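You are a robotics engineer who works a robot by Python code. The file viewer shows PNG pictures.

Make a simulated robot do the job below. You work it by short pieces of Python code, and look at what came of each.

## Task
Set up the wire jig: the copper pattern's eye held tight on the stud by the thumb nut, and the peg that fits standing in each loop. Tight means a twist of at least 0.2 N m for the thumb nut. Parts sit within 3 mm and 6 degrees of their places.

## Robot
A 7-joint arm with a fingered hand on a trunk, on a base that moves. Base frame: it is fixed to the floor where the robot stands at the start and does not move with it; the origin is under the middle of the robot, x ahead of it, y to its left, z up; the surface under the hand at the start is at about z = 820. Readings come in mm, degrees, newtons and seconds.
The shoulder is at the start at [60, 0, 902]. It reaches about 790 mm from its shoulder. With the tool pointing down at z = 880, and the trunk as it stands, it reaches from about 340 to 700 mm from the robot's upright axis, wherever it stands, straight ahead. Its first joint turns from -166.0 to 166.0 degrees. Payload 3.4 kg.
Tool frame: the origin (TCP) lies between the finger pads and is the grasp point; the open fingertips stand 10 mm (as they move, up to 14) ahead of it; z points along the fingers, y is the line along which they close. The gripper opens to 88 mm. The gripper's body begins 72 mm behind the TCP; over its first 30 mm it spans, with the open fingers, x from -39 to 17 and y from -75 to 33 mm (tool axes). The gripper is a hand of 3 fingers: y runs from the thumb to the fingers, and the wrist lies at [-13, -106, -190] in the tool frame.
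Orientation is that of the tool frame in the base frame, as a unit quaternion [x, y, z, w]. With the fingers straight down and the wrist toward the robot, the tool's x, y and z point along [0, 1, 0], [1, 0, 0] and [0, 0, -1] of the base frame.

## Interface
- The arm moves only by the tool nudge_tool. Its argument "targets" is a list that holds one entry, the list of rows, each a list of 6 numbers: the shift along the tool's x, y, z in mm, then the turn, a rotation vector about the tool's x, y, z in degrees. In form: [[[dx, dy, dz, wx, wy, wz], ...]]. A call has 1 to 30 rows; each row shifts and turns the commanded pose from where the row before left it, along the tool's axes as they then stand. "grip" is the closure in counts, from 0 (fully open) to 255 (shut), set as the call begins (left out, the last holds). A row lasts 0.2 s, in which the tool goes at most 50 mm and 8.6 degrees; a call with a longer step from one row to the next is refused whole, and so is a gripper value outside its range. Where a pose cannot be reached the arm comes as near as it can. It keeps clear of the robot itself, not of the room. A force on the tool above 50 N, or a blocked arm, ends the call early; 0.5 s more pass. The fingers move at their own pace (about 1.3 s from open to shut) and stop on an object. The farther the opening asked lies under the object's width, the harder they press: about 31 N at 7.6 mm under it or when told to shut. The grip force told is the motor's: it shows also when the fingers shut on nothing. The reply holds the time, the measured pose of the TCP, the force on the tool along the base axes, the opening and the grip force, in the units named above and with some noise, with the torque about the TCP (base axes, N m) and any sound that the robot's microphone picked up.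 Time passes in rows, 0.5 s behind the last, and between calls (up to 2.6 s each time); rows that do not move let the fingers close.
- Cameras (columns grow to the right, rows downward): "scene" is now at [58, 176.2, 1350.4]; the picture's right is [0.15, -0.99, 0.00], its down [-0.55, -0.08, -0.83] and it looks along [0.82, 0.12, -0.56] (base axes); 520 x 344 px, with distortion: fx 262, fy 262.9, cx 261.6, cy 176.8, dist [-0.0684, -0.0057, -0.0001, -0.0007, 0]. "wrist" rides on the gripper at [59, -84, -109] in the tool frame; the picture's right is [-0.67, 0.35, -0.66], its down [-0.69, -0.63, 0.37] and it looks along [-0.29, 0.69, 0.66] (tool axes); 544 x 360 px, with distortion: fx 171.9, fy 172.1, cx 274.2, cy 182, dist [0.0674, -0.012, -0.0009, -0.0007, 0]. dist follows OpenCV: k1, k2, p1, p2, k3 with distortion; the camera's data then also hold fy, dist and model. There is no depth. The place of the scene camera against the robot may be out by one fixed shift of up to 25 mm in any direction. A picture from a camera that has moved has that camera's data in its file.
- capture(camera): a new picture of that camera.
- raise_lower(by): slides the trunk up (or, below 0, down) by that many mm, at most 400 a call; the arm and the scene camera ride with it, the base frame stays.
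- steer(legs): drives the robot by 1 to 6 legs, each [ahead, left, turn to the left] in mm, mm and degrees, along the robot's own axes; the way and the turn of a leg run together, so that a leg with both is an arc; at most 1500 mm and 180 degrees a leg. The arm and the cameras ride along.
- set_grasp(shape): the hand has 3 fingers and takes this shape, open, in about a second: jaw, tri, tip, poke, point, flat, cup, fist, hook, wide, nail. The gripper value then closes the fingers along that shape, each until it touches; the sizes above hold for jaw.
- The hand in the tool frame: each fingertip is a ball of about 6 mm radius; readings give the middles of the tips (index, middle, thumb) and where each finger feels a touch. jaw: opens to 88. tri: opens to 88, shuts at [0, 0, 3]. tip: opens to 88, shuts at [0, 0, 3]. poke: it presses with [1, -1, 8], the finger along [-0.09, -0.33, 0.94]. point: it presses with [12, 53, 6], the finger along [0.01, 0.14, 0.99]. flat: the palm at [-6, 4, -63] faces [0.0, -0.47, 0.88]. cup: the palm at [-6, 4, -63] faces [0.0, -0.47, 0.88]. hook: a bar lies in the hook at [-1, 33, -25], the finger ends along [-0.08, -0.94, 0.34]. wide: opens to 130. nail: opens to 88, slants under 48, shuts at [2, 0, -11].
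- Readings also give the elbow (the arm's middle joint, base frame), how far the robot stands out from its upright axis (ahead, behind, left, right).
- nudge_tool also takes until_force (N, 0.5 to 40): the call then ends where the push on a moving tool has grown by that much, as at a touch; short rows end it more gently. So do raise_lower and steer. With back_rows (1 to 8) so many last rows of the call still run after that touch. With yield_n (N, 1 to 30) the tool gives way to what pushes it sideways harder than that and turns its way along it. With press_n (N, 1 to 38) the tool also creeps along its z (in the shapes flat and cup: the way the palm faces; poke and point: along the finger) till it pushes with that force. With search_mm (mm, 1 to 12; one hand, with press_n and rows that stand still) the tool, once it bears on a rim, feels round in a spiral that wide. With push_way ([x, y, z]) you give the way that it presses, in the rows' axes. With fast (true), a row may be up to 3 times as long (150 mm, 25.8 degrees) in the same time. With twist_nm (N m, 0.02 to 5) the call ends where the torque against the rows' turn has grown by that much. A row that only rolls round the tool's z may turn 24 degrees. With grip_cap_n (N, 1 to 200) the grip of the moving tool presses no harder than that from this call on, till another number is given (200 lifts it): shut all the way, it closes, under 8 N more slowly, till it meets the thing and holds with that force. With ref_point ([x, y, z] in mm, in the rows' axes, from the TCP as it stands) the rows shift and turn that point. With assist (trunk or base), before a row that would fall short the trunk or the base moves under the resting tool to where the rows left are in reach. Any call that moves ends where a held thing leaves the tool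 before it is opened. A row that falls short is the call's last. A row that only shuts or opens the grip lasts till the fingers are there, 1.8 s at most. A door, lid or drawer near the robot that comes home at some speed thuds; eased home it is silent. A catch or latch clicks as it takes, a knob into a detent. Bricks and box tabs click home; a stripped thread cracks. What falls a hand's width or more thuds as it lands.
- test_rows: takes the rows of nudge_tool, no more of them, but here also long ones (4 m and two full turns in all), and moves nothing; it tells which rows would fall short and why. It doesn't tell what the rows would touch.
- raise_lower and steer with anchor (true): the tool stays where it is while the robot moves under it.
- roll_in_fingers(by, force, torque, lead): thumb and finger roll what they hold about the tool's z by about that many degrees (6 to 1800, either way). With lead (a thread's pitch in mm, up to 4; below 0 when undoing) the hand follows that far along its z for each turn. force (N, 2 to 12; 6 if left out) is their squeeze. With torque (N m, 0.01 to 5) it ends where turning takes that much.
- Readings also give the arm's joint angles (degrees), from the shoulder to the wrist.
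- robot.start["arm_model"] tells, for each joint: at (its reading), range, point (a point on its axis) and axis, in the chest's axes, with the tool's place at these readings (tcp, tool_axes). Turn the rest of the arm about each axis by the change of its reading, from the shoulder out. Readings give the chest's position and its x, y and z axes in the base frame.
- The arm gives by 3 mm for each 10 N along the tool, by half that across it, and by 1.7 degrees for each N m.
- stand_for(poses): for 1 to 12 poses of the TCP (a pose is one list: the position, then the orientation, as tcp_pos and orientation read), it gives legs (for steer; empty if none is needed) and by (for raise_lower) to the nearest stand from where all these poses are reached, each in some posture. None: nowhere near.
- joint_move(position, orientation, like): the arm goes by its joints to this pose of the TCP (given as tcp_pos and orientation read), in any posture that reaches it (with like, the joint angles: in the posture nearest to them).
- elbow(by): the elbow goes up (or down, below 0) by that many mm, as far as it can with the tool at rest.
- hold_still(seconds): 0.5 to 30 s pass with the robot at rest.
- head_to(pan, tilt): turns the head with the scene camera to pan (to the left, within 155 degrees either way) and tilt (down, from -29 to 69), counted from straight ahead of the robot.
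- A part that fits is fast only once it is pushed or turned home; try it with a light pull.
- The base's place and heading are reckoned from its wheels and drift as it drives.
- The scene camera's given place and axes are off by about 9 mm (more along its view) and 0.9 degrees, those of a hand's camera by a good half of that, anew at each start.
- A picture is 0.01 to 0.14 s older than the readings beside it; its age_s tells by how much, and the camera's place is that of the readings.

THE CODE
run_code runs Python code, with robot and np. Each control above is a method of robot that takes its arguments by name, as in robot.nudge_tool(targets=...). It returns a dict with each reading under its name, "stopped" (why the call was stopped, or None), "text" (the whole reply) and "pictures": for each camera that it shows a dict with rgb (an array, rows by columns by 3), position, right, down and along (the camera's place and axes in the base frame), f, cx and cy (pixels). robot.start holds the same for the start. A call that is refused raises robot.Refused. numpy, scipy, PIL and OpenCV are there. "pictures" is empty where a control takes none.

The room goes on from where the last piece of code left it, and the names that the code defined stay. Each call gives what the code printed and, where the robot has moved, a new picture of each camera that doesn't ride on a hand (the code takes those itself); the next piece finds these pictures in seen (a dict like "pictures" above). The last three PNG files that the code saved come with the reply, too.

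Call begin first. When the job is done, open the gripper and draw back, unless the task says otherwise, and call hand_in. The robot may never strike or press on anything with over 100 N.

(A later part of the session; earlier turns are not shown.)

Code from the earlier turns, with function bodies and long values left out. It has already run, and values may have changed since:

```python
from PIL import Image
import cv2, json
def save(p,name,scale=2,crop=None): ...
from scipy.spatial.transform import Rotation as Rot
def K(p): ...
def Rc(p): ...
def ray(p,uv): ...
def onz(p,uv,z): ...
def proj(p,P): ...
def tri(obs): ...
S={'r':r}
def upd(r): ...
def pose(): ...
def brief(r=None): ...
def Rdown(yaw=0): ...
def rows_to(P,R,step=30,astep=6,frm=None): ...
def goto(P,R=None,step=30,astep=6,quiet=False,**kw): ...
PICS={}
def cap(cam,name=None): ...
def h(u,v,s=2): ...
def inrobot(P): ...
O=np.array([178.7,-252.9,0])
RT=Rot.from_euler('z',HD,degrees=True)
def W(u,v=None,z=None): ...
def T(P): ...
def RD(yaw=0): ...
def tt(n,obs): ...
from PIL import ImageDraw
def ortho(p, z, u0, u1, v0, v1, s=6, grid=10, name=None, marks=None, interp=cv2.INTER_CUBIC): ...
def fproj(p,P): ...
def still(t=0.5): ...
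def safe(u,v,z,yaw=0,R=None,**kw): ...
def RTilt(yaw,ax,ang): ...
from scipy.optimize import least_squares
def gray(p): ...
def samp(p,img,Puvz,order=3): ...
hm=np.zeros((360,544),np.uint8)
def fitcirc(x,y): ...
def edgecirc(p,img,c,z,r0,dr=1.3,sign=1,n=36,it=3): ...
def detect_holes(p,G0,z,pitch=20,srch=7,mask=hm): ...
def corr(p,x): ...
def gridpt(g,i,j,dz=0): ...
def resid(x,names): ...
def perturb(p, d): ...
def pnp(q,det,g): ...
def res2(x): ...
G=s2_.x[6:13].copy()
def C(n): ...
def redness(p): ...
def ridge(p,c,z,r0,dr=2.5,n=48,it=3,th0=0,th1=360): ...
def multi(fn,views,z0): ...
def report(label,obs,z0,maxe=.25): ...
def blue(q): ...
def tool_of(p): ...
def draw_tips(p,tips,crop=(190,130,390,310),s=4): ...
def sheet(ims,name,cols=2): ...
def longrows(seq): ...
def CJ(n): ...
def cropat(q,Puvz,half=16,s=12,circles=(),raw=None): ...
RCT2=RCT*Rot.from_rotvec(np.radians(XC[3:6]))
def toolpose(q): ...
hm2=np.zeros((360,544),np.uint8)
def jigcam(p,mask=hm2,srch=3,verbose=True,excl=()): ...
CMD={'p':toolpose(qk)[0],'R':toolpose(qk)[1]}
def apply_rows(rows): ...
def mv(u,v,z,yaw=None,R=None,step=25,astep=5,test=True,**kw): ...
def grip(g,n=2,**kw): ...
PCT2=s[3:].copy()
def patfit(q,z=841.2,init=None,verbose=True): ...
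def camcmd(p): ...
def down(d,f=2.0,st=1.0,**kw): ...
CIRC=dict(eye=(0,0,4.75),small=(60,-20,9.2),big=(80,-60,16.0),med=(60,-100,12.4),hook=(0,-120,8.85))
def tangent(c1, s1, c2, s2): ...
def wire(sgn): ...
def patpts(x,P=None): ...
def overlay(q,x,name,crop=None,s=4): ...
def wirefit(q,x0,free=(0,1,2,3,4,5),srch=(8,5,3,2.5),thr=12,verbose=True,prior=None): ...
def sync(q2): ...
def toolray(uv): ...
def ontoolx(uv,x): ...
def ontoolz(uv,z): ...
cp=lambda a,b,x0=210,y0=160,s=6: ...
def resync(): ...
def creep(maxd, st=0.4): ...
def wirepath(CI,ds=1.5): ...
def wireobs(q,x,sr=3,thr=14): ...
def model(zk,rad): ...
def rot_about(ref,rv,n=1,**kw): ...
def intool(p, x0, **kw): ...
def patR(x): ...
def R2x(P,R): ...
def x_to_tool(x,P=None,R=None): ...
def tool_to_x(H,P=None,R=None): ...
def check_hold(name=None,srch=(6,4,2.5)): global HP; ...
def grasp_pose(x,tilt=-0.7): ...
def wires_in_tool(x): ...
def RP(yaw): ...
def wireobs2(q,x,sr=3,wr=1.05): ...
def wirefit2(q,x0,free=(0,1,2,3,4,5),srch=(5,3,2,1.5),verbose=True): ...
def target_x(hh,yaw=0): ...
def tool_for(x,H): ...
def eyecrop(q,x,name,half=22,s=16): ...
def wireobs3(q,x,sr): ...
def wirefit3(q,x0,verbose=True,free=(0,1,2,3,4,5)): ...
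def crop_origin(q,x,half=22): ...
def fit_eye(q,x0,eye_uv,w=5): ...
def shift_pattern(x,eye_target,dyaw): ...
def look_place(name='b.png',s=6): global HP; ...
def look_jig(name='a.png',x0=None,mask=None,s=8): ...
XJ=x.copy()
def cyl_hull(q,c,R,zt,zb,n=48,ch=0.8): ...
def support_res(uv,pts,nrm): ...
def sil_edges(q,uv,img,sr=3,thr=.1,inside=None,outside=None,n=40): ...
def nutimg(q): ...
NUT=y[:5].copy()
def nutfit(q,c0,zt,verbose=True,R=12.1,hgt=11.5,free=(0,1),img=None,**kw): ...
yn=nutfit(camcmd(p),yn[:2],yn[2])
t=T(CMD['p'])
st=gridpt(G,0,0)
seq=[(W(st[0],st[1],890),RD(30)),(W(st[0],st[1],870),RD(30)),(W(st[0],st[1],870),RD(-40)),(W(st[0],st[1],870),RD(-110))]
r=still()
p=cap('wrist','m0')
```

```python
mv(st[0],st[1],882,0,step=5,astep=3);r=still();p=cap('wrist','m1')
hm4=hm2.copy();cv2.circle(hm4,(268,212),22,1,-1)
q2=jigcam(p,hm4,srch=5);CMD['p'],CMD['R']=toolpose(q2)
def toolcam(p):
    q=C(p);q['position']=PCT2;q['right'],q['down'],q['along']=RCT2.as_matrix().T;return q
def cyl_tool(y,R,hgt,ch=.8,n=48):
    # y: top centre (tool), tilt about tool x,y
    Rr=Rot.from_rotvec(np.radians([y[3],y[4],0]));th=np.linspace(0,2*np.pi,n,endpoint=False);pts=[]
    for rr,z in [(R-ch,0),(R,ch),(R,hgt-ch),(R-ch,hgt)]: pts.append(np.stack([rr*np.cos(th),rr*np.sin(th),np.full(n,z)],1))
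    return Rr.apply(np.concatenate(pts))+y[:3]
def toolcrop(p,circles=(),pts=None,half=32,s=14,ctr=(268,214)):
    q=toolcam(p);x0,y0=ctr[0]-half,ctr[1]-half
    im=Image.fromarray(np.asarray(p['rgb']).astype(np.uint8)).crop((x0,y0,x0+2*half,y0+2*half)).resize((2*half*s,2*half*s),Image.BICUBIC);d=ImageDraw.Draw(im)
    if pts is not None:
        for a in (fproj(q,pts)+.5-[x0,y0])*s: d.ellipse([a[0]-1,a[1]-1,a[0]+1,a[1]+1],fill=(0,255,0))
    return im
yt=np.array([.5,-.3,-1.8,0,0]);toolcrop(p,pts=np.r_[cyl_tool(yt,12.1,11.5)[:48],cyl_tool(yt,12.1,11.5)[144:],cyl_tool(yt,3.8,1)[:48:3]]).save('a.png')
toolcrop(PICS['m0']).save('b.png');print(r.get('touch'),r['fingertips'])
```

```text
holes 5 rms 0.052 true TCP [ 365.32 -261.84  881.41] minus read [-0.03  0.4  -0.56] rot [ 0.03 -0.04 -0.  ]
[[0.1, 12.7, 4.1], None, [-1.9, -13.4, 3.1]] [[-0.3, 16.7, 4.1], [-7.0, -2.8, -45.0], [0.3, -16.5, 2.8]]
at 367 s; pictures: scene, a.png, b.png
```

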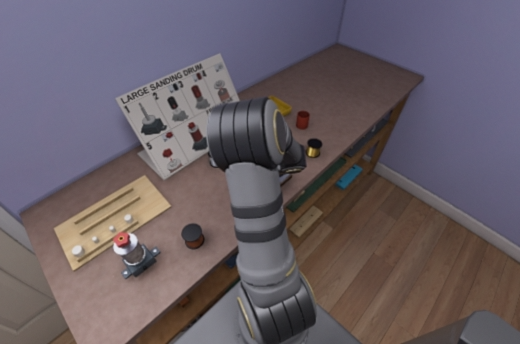

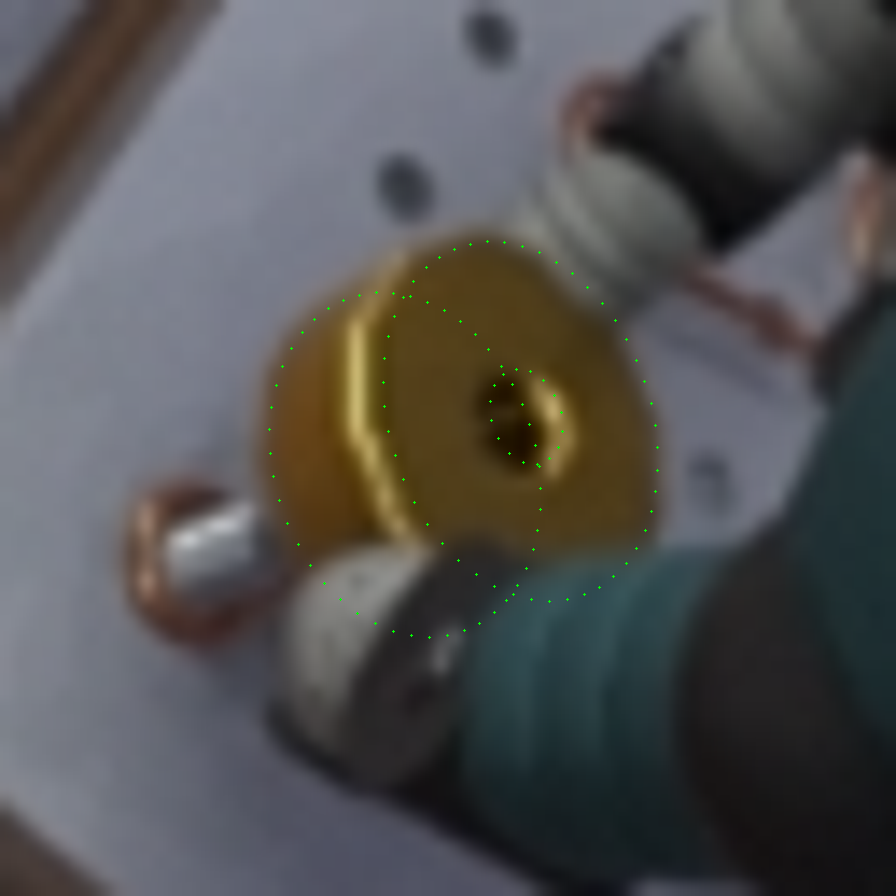

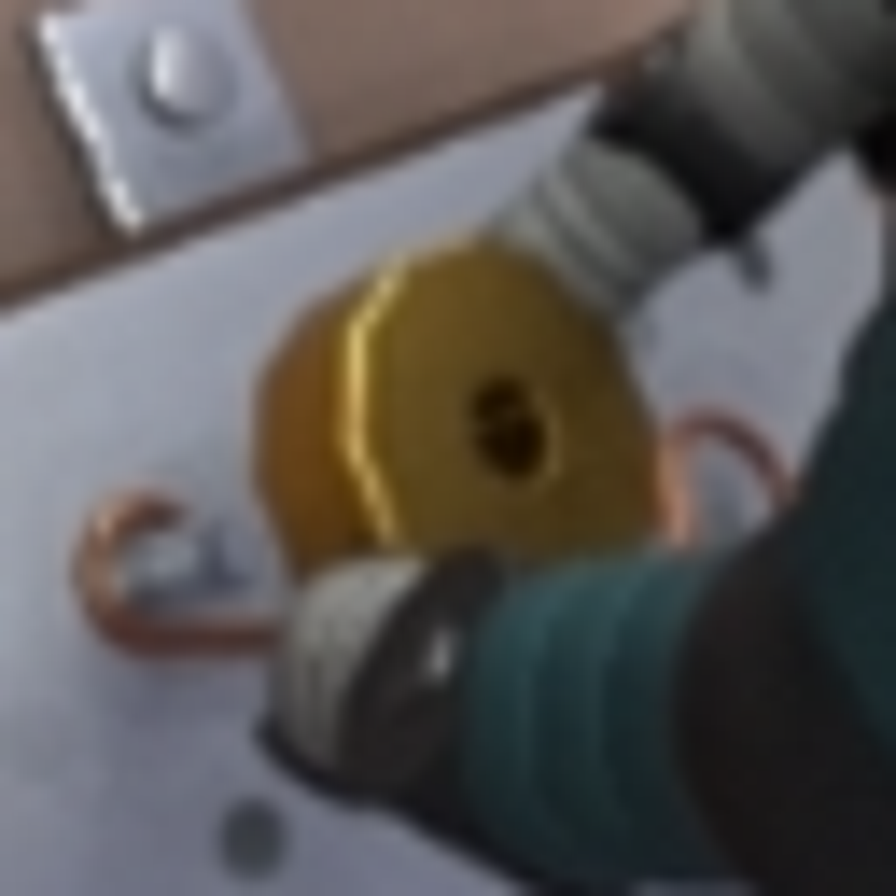

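```python
def pnp(q,det,g,prior=True):
    P=O+RT.apply(np.array([gridpt(g,*d[0]) for d in det]));uv=np.array([d[1] for d in det])
    s=least_squares(lambda d:np.r_[(fproj(perturb(q,d),P)-uv).ravel(),d*.08/np.r_[[1.5]*3,[.15]*3]],np.zeros(6),loss='soft_l1',f_scale=.15)
    return s.x,np.sqrt(np.mean(s.fun[:-6]**2))
def jsync(mask=None,srch=3,name=None):
    r=still();p=cap('wrist',name);q2=jigcam(p,hm4 if mask is None else mask,srch=srch);CMD['p'],CMD['R']=toolpose(q2);return p,q2
mv(st[0],st[1],880,30,step=5,astep=3);p,q2=jsync()
NA=np.array([.2,-.2,15.])
def over(pt,axis,yaw,z):
    R=RD(yaw);t=np.array([pt[0],pt[1],0])-RT.inv().apply(R.apply([axis[0],axis[1],0]));return (t[0],t[1],z),R
t,R=over(st,NA,30,876.5);mv(*t,R=R,step=2);p,q2=jsync()
def in_tool(Puvz): return CMD['R'].inv().apply(W(Puvz)-CMD['p'])
print('stud top in tool',in_tool(st+[0,0,12]),np.degrees((CMD['R']*R.inv()).as_rotvec()),S['r'].get('touch'))
toolcrop(p,pts=np.r_[cyl_tool(yt,12.1,11.5)[:48],cyl_tool(yt,12.1,11.5)[144:],cyl_tool(yt,3.8,1)[:48:3]]).save('a.png')
```

```text
holes 11 rms 0.057 true TCP [ 364.39 -263.07  879.79] minus read [-0.35  0.8   0.28] rot [ 0.    0.11 -0.12]
holes 12 rms 0.072 true TCP [ 364.72 -263.03  876.57] minus read [-0.94 -0.17 -0.7 ] rot [0.17 0.11 0.02]
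stud top in tool [ 0.43 -0.2  18.63] [0.11 0.08 0.28] [[1.1, 12.1, 3.0], None, [-0.5, -13.5, 2.0]]
at 372 s; pictures: scene, a.png
```

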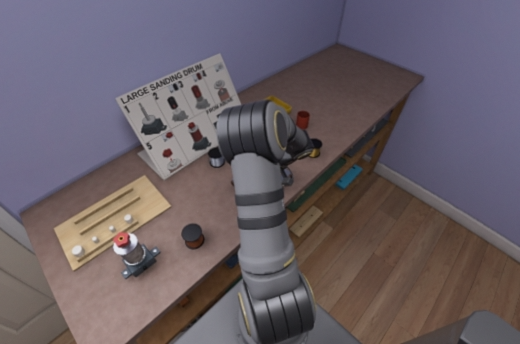

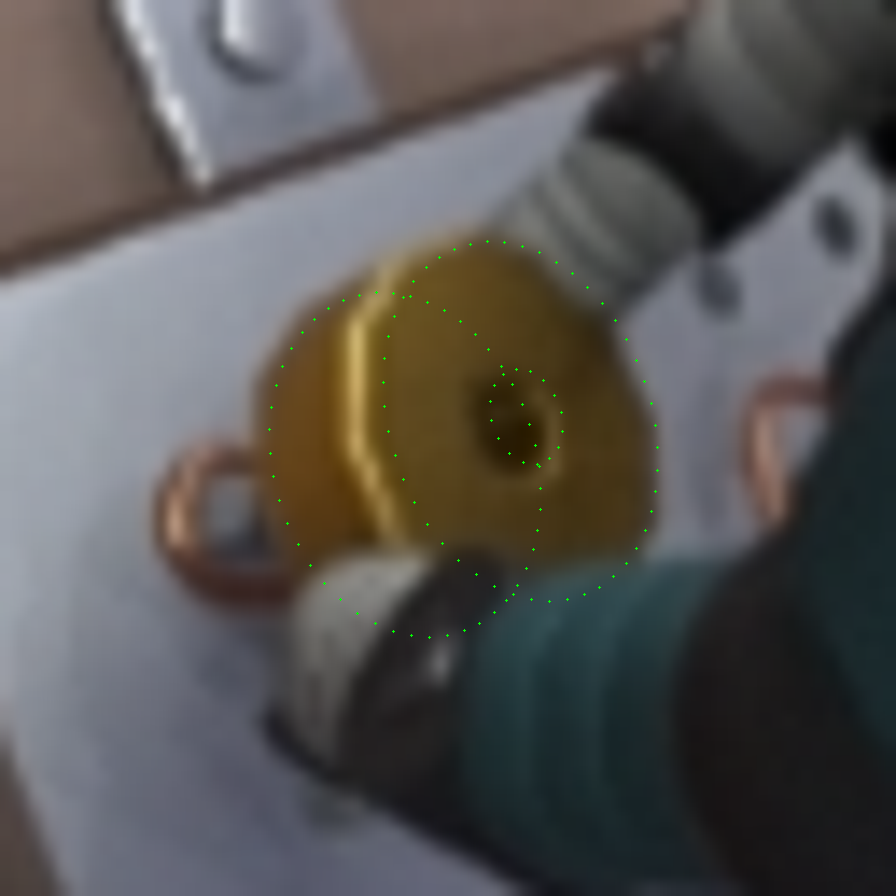

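```python
r=down(9,f=2.5,st=.5);print(r['text'])
p,q2=jsync();r=S['r'];print(r['mean force'],r.get('touch'),r['grip_width'],'stud top in tool',in_tool(st+[0,0,12]))
def nutcrop(p,name): toolcrop(p,pts=np.r_[cyl_tool(yt,12.1,11.5)[:48],cyl_tool(yt,12.1,11.5)[144:],cyl_tool(yt,3.8,1)[:48:3]]).save(name)
nutcrop(p,'a.png')
```

```text
T [ 364.41 -262.57  869.  ] cmd [ 364.71 -263.01  867.57] F [-0.1, 0.1, -0.4] touch [[0.7, 12.1, 3.4], None, [0.6, -13.0, 1.8]]
clock: 376.2
tcp_pos: [589.1, -435.4, 869.0]
orientation: [0.406, 0.914, -0.001, 0.0]
force: [-0.1, 0.1, -0.4]
moment: [-0.01, -0.02, 0.01]
grip_width: 20.8
gripper_force: 7.4
shape: tip
fingertips: [[-0.5, 14.9, 2.1], [-7.4, -1.8, -48.2], [-0.4, -17.1, 1.9]]
touch: [[0.7, 12.1, 3.4], -, [0.6, -13.0, 1.8]]
joint angles: [28.2, 39.3, -32.8, 107.6, 70.8, 62.4, -134.2]
elbow: [412.4, -314.2, 1268.7]
joints allow a turn about the tool's z of: [360.0, -140.0]
trunk travel left (down, up): [-560.0, 30.0]
robot x, y, heading: [178.7, -252.9, 11.8]
stands out: [404.0, 275.0, 272.0, 380.0]
chest position: [178.1, -253.6, 1084.9]
chest axes: [[0.9786, 0.206, 0.0003], [-0.206, 0.9786, 0.0], [-0.0003, -0.0001, 1.0]]
head pan, tilt: [-45.0, 50.1]
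holes 10 rms 0.071 true TCP [ 365.22 -262.67  868.31] minus read [-0.71 -0.63 -0.39] rot [ 0.03  0.05 -0.11]
[0.41, 0.08, -0.43] [[-0.5, 11.8, 3.2], None, [-0.4, -13.5, 1.8]] 20.8 stud top in tool [ 0.4  -0.81 10.37]
at 377 s; pictures: scene, a.png
```

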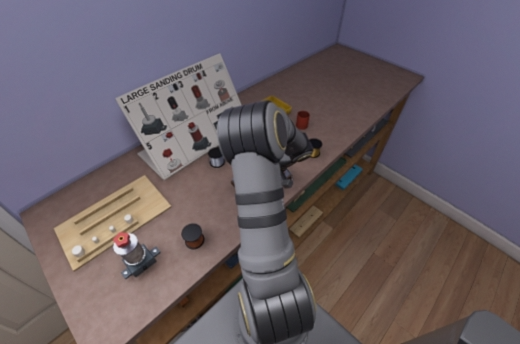

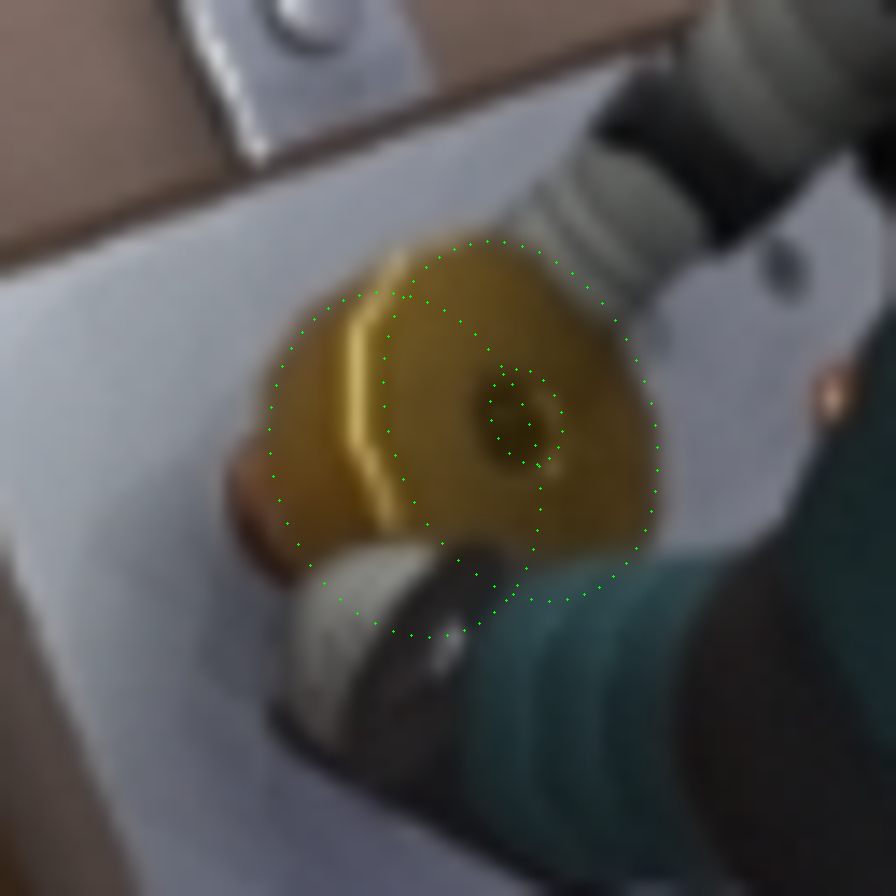

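```python
t=T(CMD['p'])+RT.inv().apply(CMD['R'].apply([.1,-.3,0]));mv(*t,test=False)
r=down(5,f=2.5,st=.5)
p,q2=jsync();r=S['r'];print(r['mean force'],r.get('touch'),r['grip_width'],'stud top in tool',in_tool(st+[0,0,12]))
nutcrop(p,'a.png')
```

```text
stop: stopped in row 4: the force on the tool changed by as much as was asked; the commanded pose now lies on the row's line, as far along as the tool got
T [ 365.47 -261.87  867.7 ] cmd [ 364.91 -262.74  867.31] F [0.7, 0.4, -1.2] touch [[-0.3, 11.1, 4.0], None, [-0.2, -13.0, 3.0]]
holes 11 rms 0.054 true TCP [ 365.01 -262.68  866.79] minus read [-0.89 -0.1  -0.37] rot [ 0.05  0.03 -0.07]
[0.87, -0.38, -0.99] [[0.2, 12.3, 4.3], None, [0.4, -13.0, 2.4]] 20.4 stud top in tool [ 0.31 -0.62  8.85]
at 379 s; pictures: scene, a.png
```

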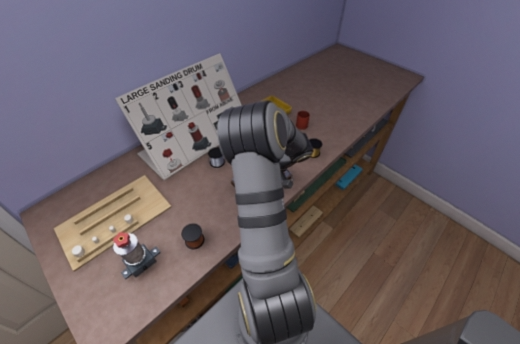

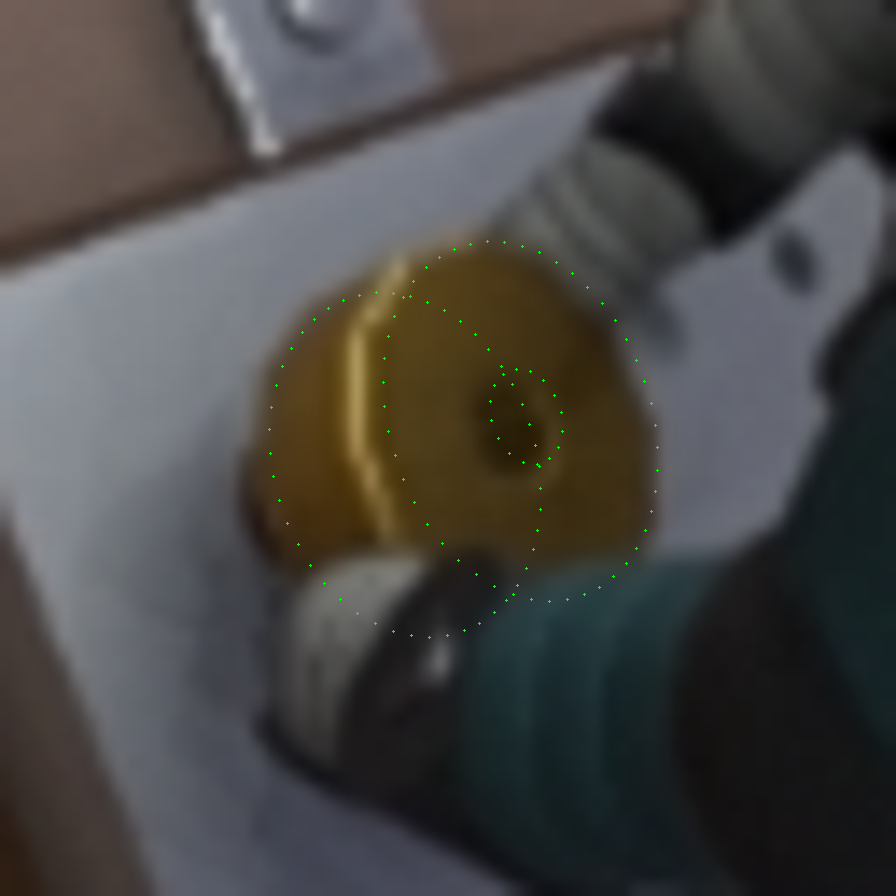

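```python
ax=in_tool(st+[0,0,12]);ax[2]=0
t=T(CMD['p'])+[0,0,-.9];r=mv(*t,test=False);print(r['force'])
rows=[[0,0,0.0167,0,0,5]]*20
r=upd(robot.nudge_tool(targets=[rows],ref_point=[float(a) for a in ax],twist_nm=0.12));print(r['text'])
if not r['stopped']:
    Rn=CMD['R']*Rot.from_euler('z',100,degrees=True);CMD['p']=CMD['p']+CMD['R'].apply(ax)-Rn.apply(ax);CMD['R']=Rn
p,q2=jsync();r=S['r'];print(r['mean force'],r.get('touch'),r['grip_width'],'stud top in tool',in_tool(st+[0,0,12]))
nutcrop(p,'a.png');save(p,'b.png',2.5)
x=wirefit3(q2,XJ)
```

```text
[0.8, -0.8, -0.1]
clock: 384.7
tcp_pos: [589.1, -435.2, 867.2]
orientation: [0.961, 0.277, -0.003, 0.002]
force: [3.0, -0.6, 2.1]
moment: [-0.02, 0.01, 0.01]
grip_width: 19.1
gripper_force: 3.5
shape: tip
fingertips: [[0.6, 16.1, 4.3], [-6.8, -2.5, -49.4], [0.5, -17.7, 2.6]]
touch: [[0.1, 11.9, 4.1], -, [0.2, -11.9, 3.2]]
joint angles: [-15.8, 33.9, -51.6, 129.9, 156.2, 0.3, -110.6]
elbow: [396.8, -186.7, 1290.0]
joints allow a turn about the tool's z of: [310.0, -240.0]
trunk travel left (down, up): [-559.0, 31.0]
robot x, y, heading: [178.7, -252.9, 11.8]
stands out: [402.0, 275.0, 272.0, 302.0]
chest position: [178.3, -253.1, 1084.6]
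chest axes: [[0.9786, 0.206, 0.0001], [-0.206, 0.9786, -0.0003], [-0.0002, 0.0003, 1.0]]
head pan, tilt: [-45.0, 50.1]
holes 16 rms 0.068 true TCP [ 363.9  -262.86  866.82] minus read [-0.12 -0.73 -0.5 ] rot [ 0.08 -0.05  0.04]
[2.35, -0.3, 0.7] [[-0.6, 12.0, 3.9], None, [-0.4, -12.5, 3.3]] 19.6 stud top in tool [ 0.48 -0.01  8.87]
pattern [ 444.35 -321.56  847.3     0.54   -0.65   -1.24] n 196 eye n 0 med res 0.23 eye-stud [-0.48  0.37 -1.76]
at 385 s; pictures: scene, a.png, b.png
```

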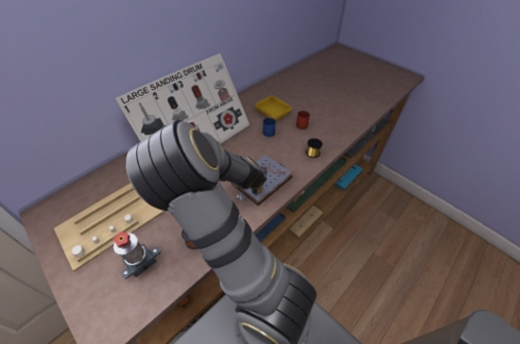

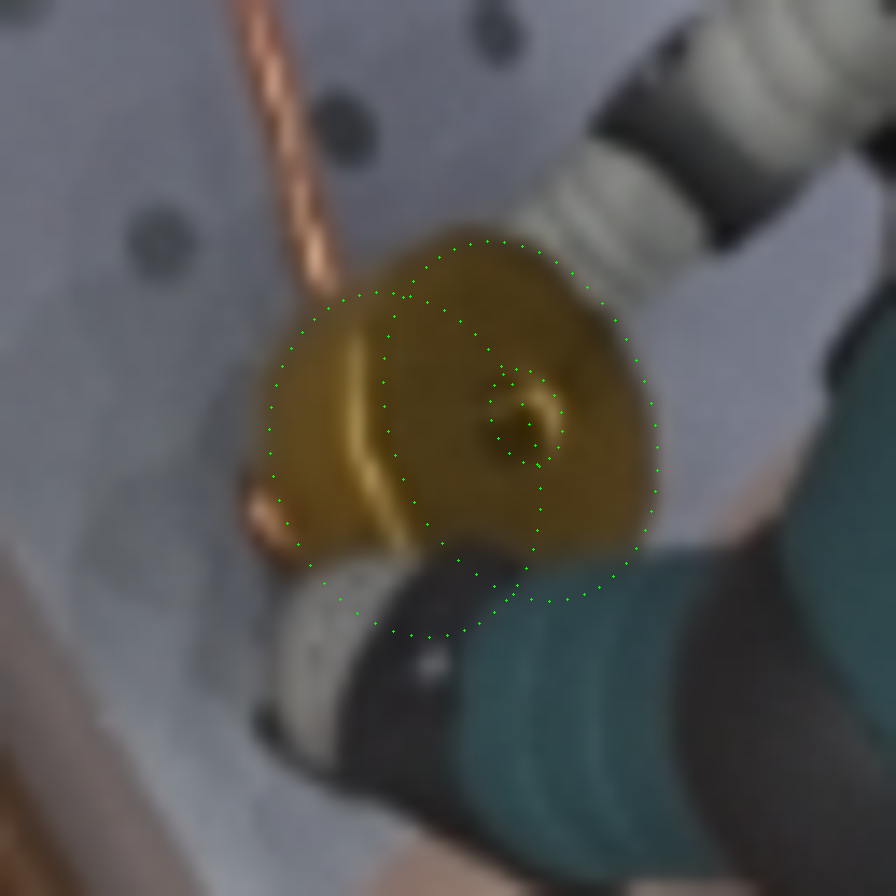

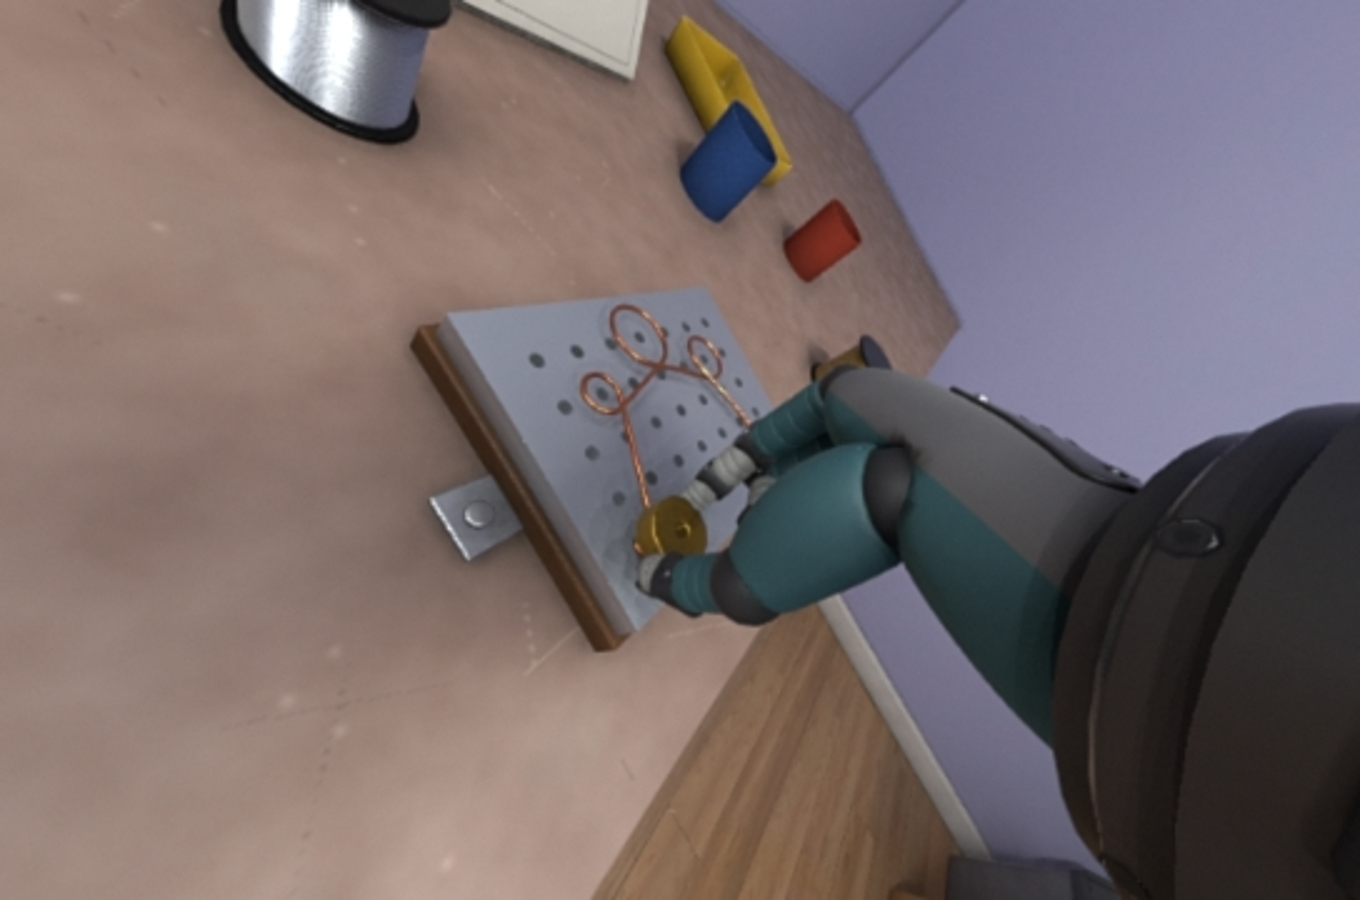

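```python
t=T(CMD['p']);mv(t[0]+.3,t[1],t[2]+1.0,test=False);r=still(1);print(r['mean force'],r.get('touch'),r['gripper_force'])
p,q2=jsync();nutcrop(p,'a.png')
mv(t[0]+.3,t[1],t[2],test=False);r=still(1);print(r['mean force'],r.get('touch'),r['gripper_force'])
```

```text
[1.58, -0.66, -0.83] [[0.2, 12.7, 4.1], None, [-0.1, -11.7, 2.8]] 6.9
holes 14 rms 0.074 true TCP [ 363.86 -262.82  867.12] minus read [-0.15 -0.81 -0.58] rot [ 0.04 -0.08  0.04]
[1.23, -0.94, -0.87] [[-0.1, 13.0, 3.1], None, [-0.4, -12.6, 3.0]] 4.4
at 389 s; pictures: scene, a.png
```

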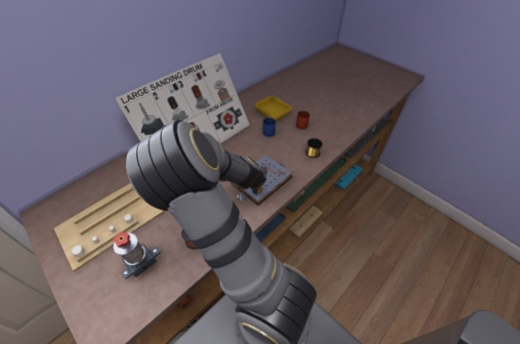

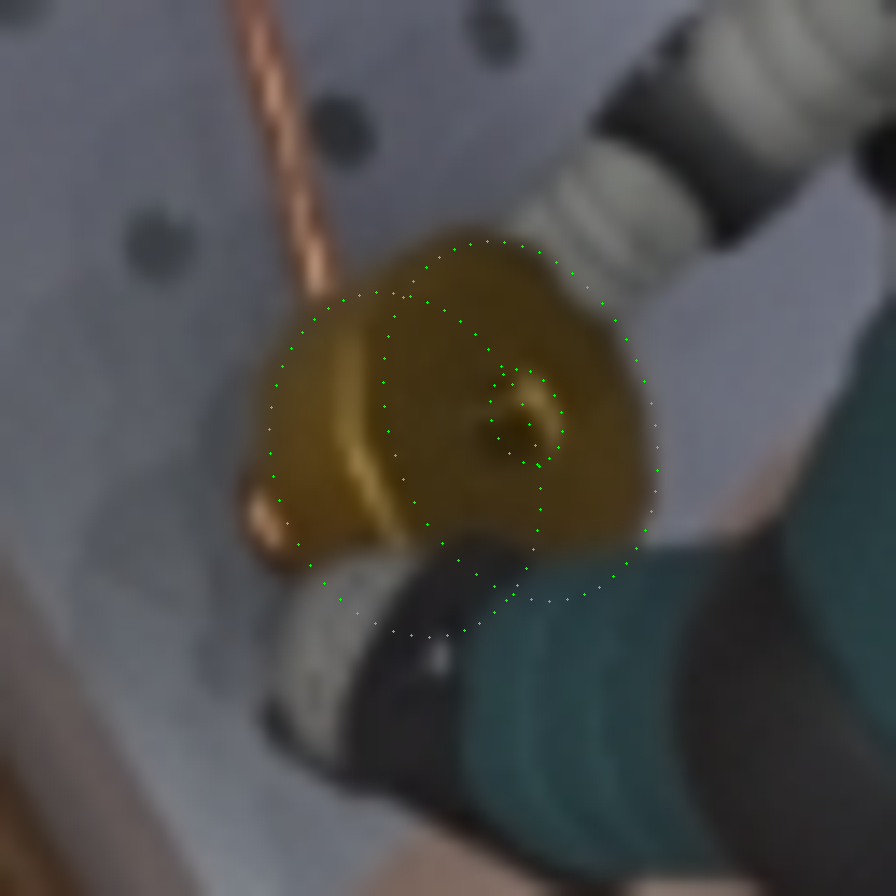

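```python
r=grip(150,3);print(r['grip_width'],r.get('touch'))
t,R=over(st,[.2,-.3],20,866.3);r=mv(*t,R=R,astep=4);print(r['joint angles'])
p,q2=jsync();print('stud top in tool',in_tool(st+[0,0,12]))
def nut_height(q,z0):
    y=nutfit(q,st[:2],z0,free=(2,));return y[2]
zn=nut_height(q2,868.5);nutfit(q2,st[:2],zn,free=(0,1))
t,R=over(st,[.2,-.3],20,866.0);mv(*t,R=R,test=False)
r=upd(robot.roll_in_fingers(by=360,lead=1.0,force=6,torque=0.08));print(r['text'])
p,q2=jsync();print('stud top in tool',in_tool(st+[0,0,12]));zn=nut_height(q2,zn-1);nutcrop(p,'a.png');save(p,'b.png',2.5)
```

```text
33.8 None
[20.6, 39.5, -40.7, 112.8, 80.5, 60.4, -131.9]
holes 10 rms 0.080 true TCP [ 364.27 -263.36  866.63] minus read [-0.47  0.98 -0.06] rot [ 0.21  0.08 -0.11]
stud top in tool [0.58 0.25 8.69]
nut [ 364.31 -262.71  868.1 ] 2 med 0.16
nut [ 363.57 -262.9   868.1 ] 2 med 0.00
clock: 417.8
tcp_pos: [588.2, -436.1, 866.7]
orientation: [0.487, 0.874, 0.0, 0.001]
force: [0.2, 0.8, -0.4]
mean force: [0.27, 0.36, 0.04]
moment: [-0.01, 0.01, -0.01]
grip_width: 29.0
gripper_force: 0.1
shape: tip
fingertips: [[3.1, 21.1, 3.4], [-7.0, -2.4, -42.2], [-3.7, -21.1, 3.1]]
joint angles: [20.6, 39.7, -40.6, 112.7, 80.5, 60.4, -132.0]
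elbow: [418.0, -292.6, 1268.6]
trunk travel left (down, up): [-559.0, 31.0]
robot x, y, heading: [178.7, -252.9, 11.8]
stands out: [403.0, 275.0, 272.0, 364.0]
chest position: [177.7, -253.6, 1086.5]
chest axes: [[0.9786, 0.206, 0.0003], [-0.206, 0.9786, 0.0], [-0.0003, -0.0001, 1.0]]
head pan, tilt: [-45.0, 50.1]
fingers rolled: 359.0
strokes: 9
holes 10 rms 0.053 true TCP [ 364.78 -263.35  865.63] minus read [ 0.5  -0.44 -0.63] rot [ 0.08  0.02 -0.07]
stud top in tool [ 0.76 -0.23  7.69]
nut [ 364.31 -262.71  866.03] 2 med 0.12
at 418 s; pictures: scene, a.png, b.png
```

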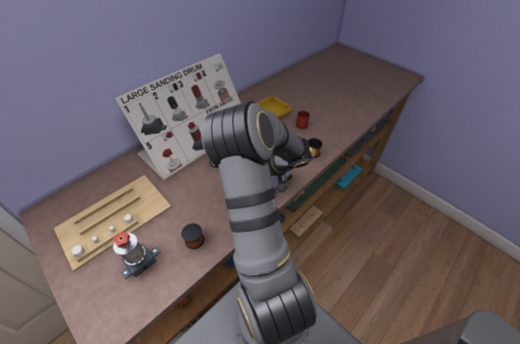

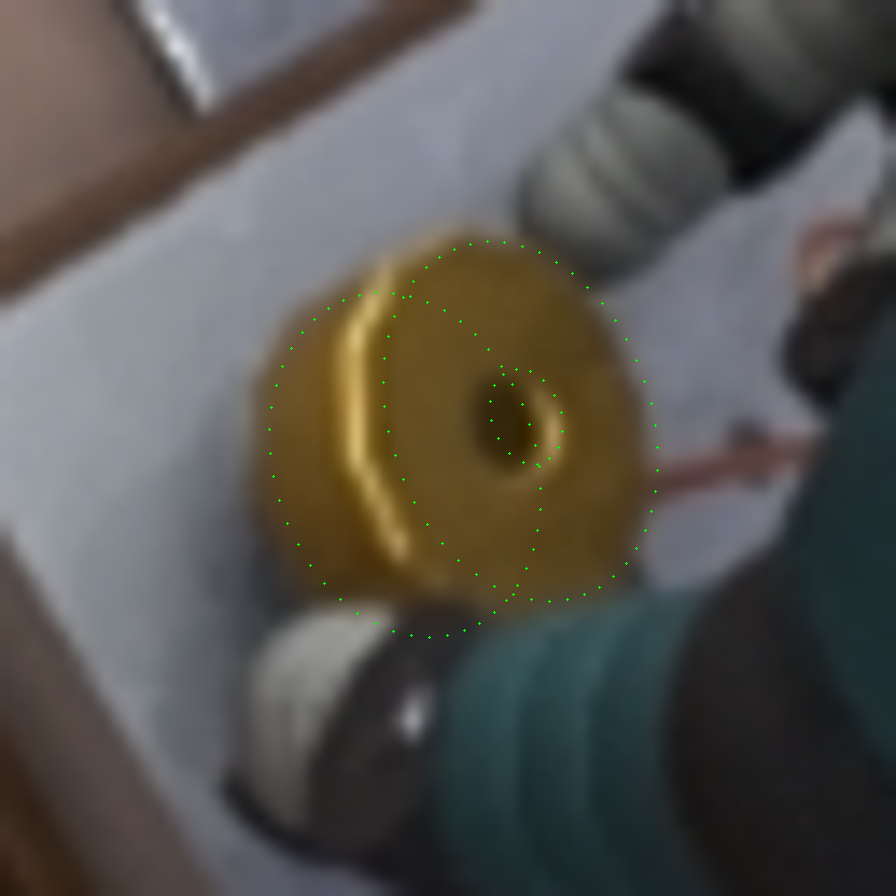

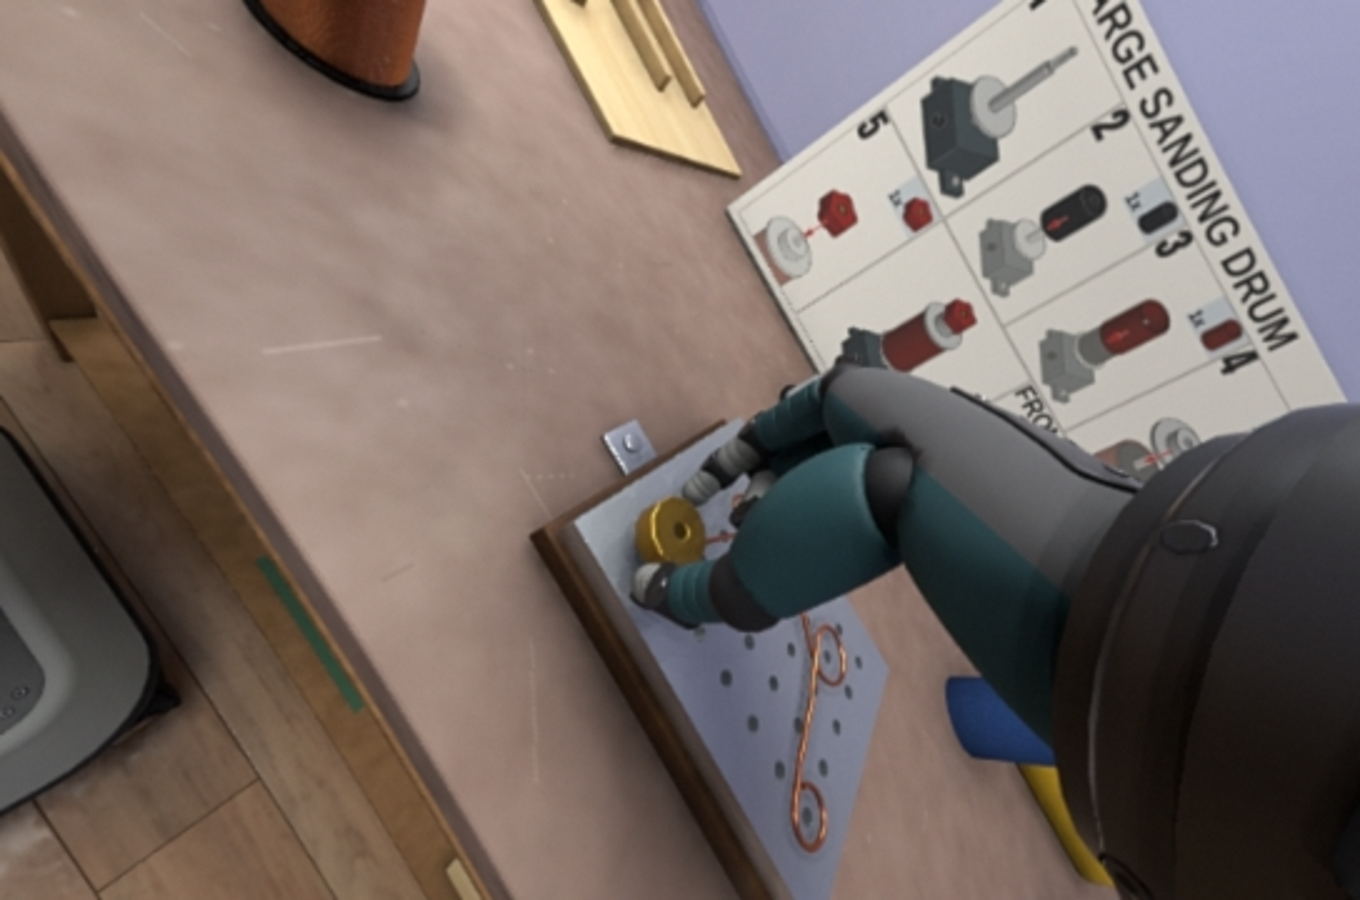

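```python
def nut_on_stud(q,z0):
    a=np.asarray(q['rgb']).astype(float);img=a[...,2]/100;z=z0
    for sr in [3,2,1.5]:
        ob=sil_edges(q,cyl_hull(q,st[:2],12.4,z,z-10.5),img,sr=sr,thr=.25,inside=lambda v:v<.6,outside=lambda v:v>.7,n=60)
        s=least_squares(lambda y:support_res(cyl_hull(q,st[:2],y[1],y[0],y[0]-10.5),*ob),[z,12.4],loss='cauchy',f_scale=.3);z=s.x[0]
    print('nut top above plate %.2f'%(z-st[2]),'R %.2f'%s.x[1],len(ob[0]));return z
def pat_state(q):
    x=wirefit3(q,XJ,free=(0,1,3),verbose=False)
    print('pattern yaw %.2f'%(x[3]-G[5]),[np.round(patpts(x,[*CIRC[k][:2],0])[0][:2]-gridpt(G,*ij)[:2],2).tolist() for k,ij in dict(eye=(0,0),small=(3,1),big=(4,3),med=(3,5)).items()]);return x
XJ[4:]=G[3:5];XJ[2]=gridpt(G,4,3)[2]+1.75
zn=nut_on_stud(q2,867);pat_state(q2)
for k in range(2):
    r=upd(robot.roll_in_fingers(by=540,lead=1.0,force=6,torque=0.06));print(r['text'].split('head pan')[1],r['moment'])
    p,q2=jsync();zn=nut_on_stud(q2,zn-1.5);pat_state(q2)
    if r['stopped']: break
nutcrop(p,'a.png');save(p,'b.png',2.5)
```

```text
nut top above plate 20.72 R 12.04 39
pattern yaw 0.52 [[-1.18, 1.02], [-1.0, 1.57], [-0.63, 1.75], [-0.27, 1.58]]
, tilt: [-45.0, 50.1]
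fingers rolled: 542.0
strokes: 14 [-0.04, 0.0, 0.01]
holes 9 rms 0.047 true TCP [ 364.51 -263.22  864.29] minus read [-0.11  1.19 -1.13] rot [0.1  0.21 0.07]
nut top above plate 18.26 R 12.52 34
pattern yaw 0.71 [[-1.33, 0.64], [-1.09, 1.38], [-0.6, 1.64], [-0.09, 1.4]]
, tilt: [-45.0, 50.1]
fingers rolled: 207.0
strokes: 5
stopped: the twist at the wrist rose to the torque asked for [0.01, -0.01, -0.02]
holes 10 rms 0.051 true TCP [ 364.65 -263.19  863.8 ] minus read [-0.09  1.13 -1.21] rot [0.1  0.12 0.03]
nut top above plate 17.72 R 12.45 31
pattern yaw 0.16 [[-0.35, 0.63], [-0.3, 0.8], [-0.19, 0.85], [-0.08, 0.8]]
at 463 s; pictures: scene, a.png, b.png
```

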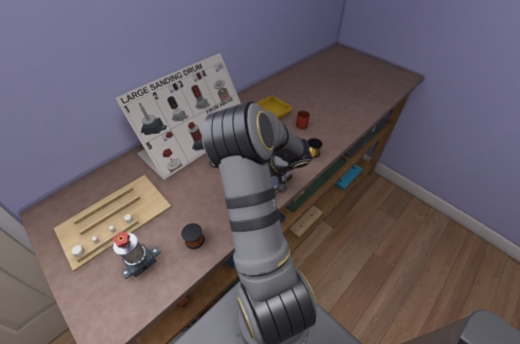

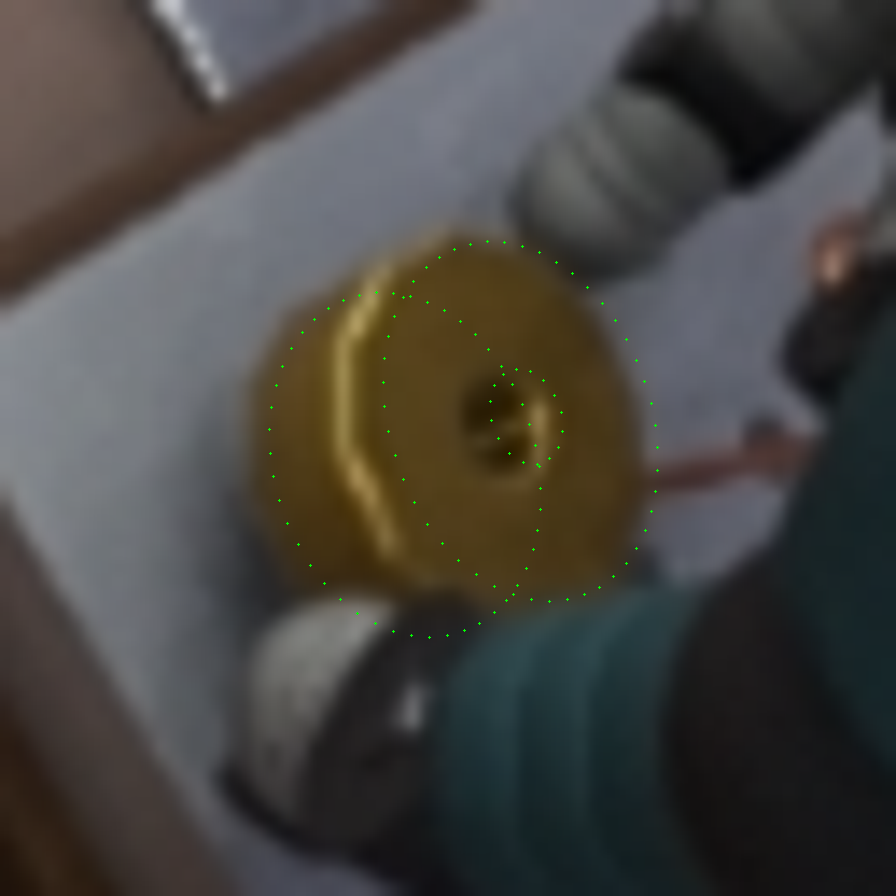

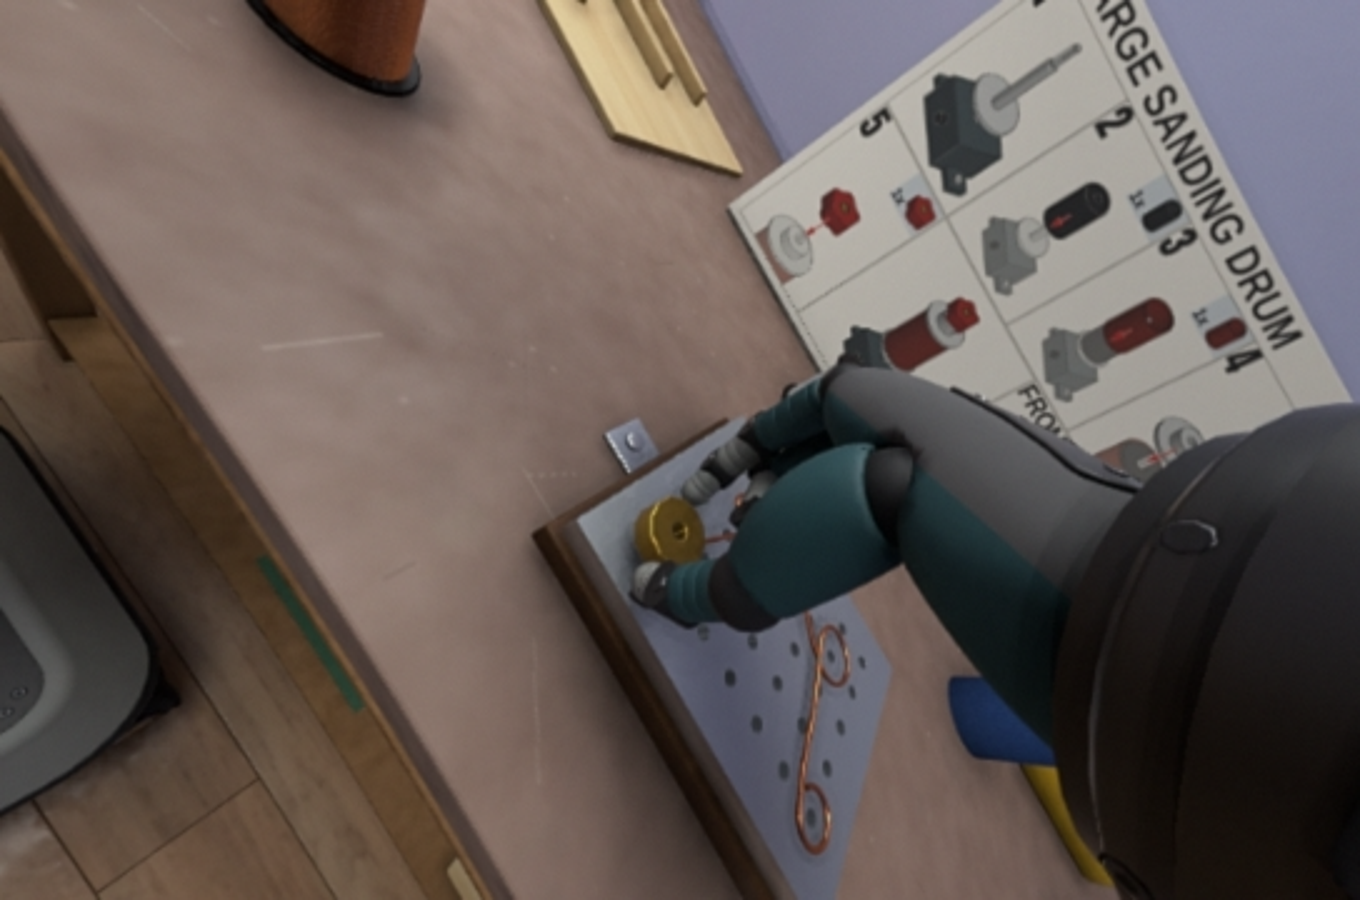

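```python
r=grip(140,2);t=T(CMD['p']);mv(t[0],t[1],890,step=5)
r=upd(robot.set_grasp(shape='tri'));print(r['fingertips'])
for g in [120,170]:
    r=grip(g,3,grip_cap_n=30);print(g,r['grip_width'],r['fingertips'])
mv(440,-350,900,0);mv(460,-360,885,0)
q2,x=look_jig(mask=hm);pat_state(q2);save(q2,'b.png',2.5)
```

```text
[[6.9, 46.6, 3.4], [-7.9, 46.0, 2.8], [-0.5, -48.8, 1.3]]
120 46.3 [[6.4, 29.8, 2.1], [-6.4, 29.2, 3.5], [-0.7, -29.1, 2.2]]
170 30.7 [[6.8, 20.8, 2.8], [-6.8, 20.8, 3.7], [-0.3, -21.4, 2.3]]
holes 22 rms 0.066 true TCP [ 460.34 -359.59  885.23] minus read [-1.73  1.11  0.2 ] rot [ 0.06 -0.06  0.05]
pattern [ 444.39 -321.62  847.5     0.38   -0.2     0.08] n 195 eye n 0 med res 0.11 eye-stud [-0.32  0.55  0.76]
   small [-0.25  0.77]
   big [-0.1   0.84]
   med [0.04 0.77]
pattern yaw 0.24 [[-0.37, 0.49], [-0.29, 0.75], [-0.12, 0.83], [0.05, 0.75]]
at 473 s; pictures: scene, a.png, b.png
```

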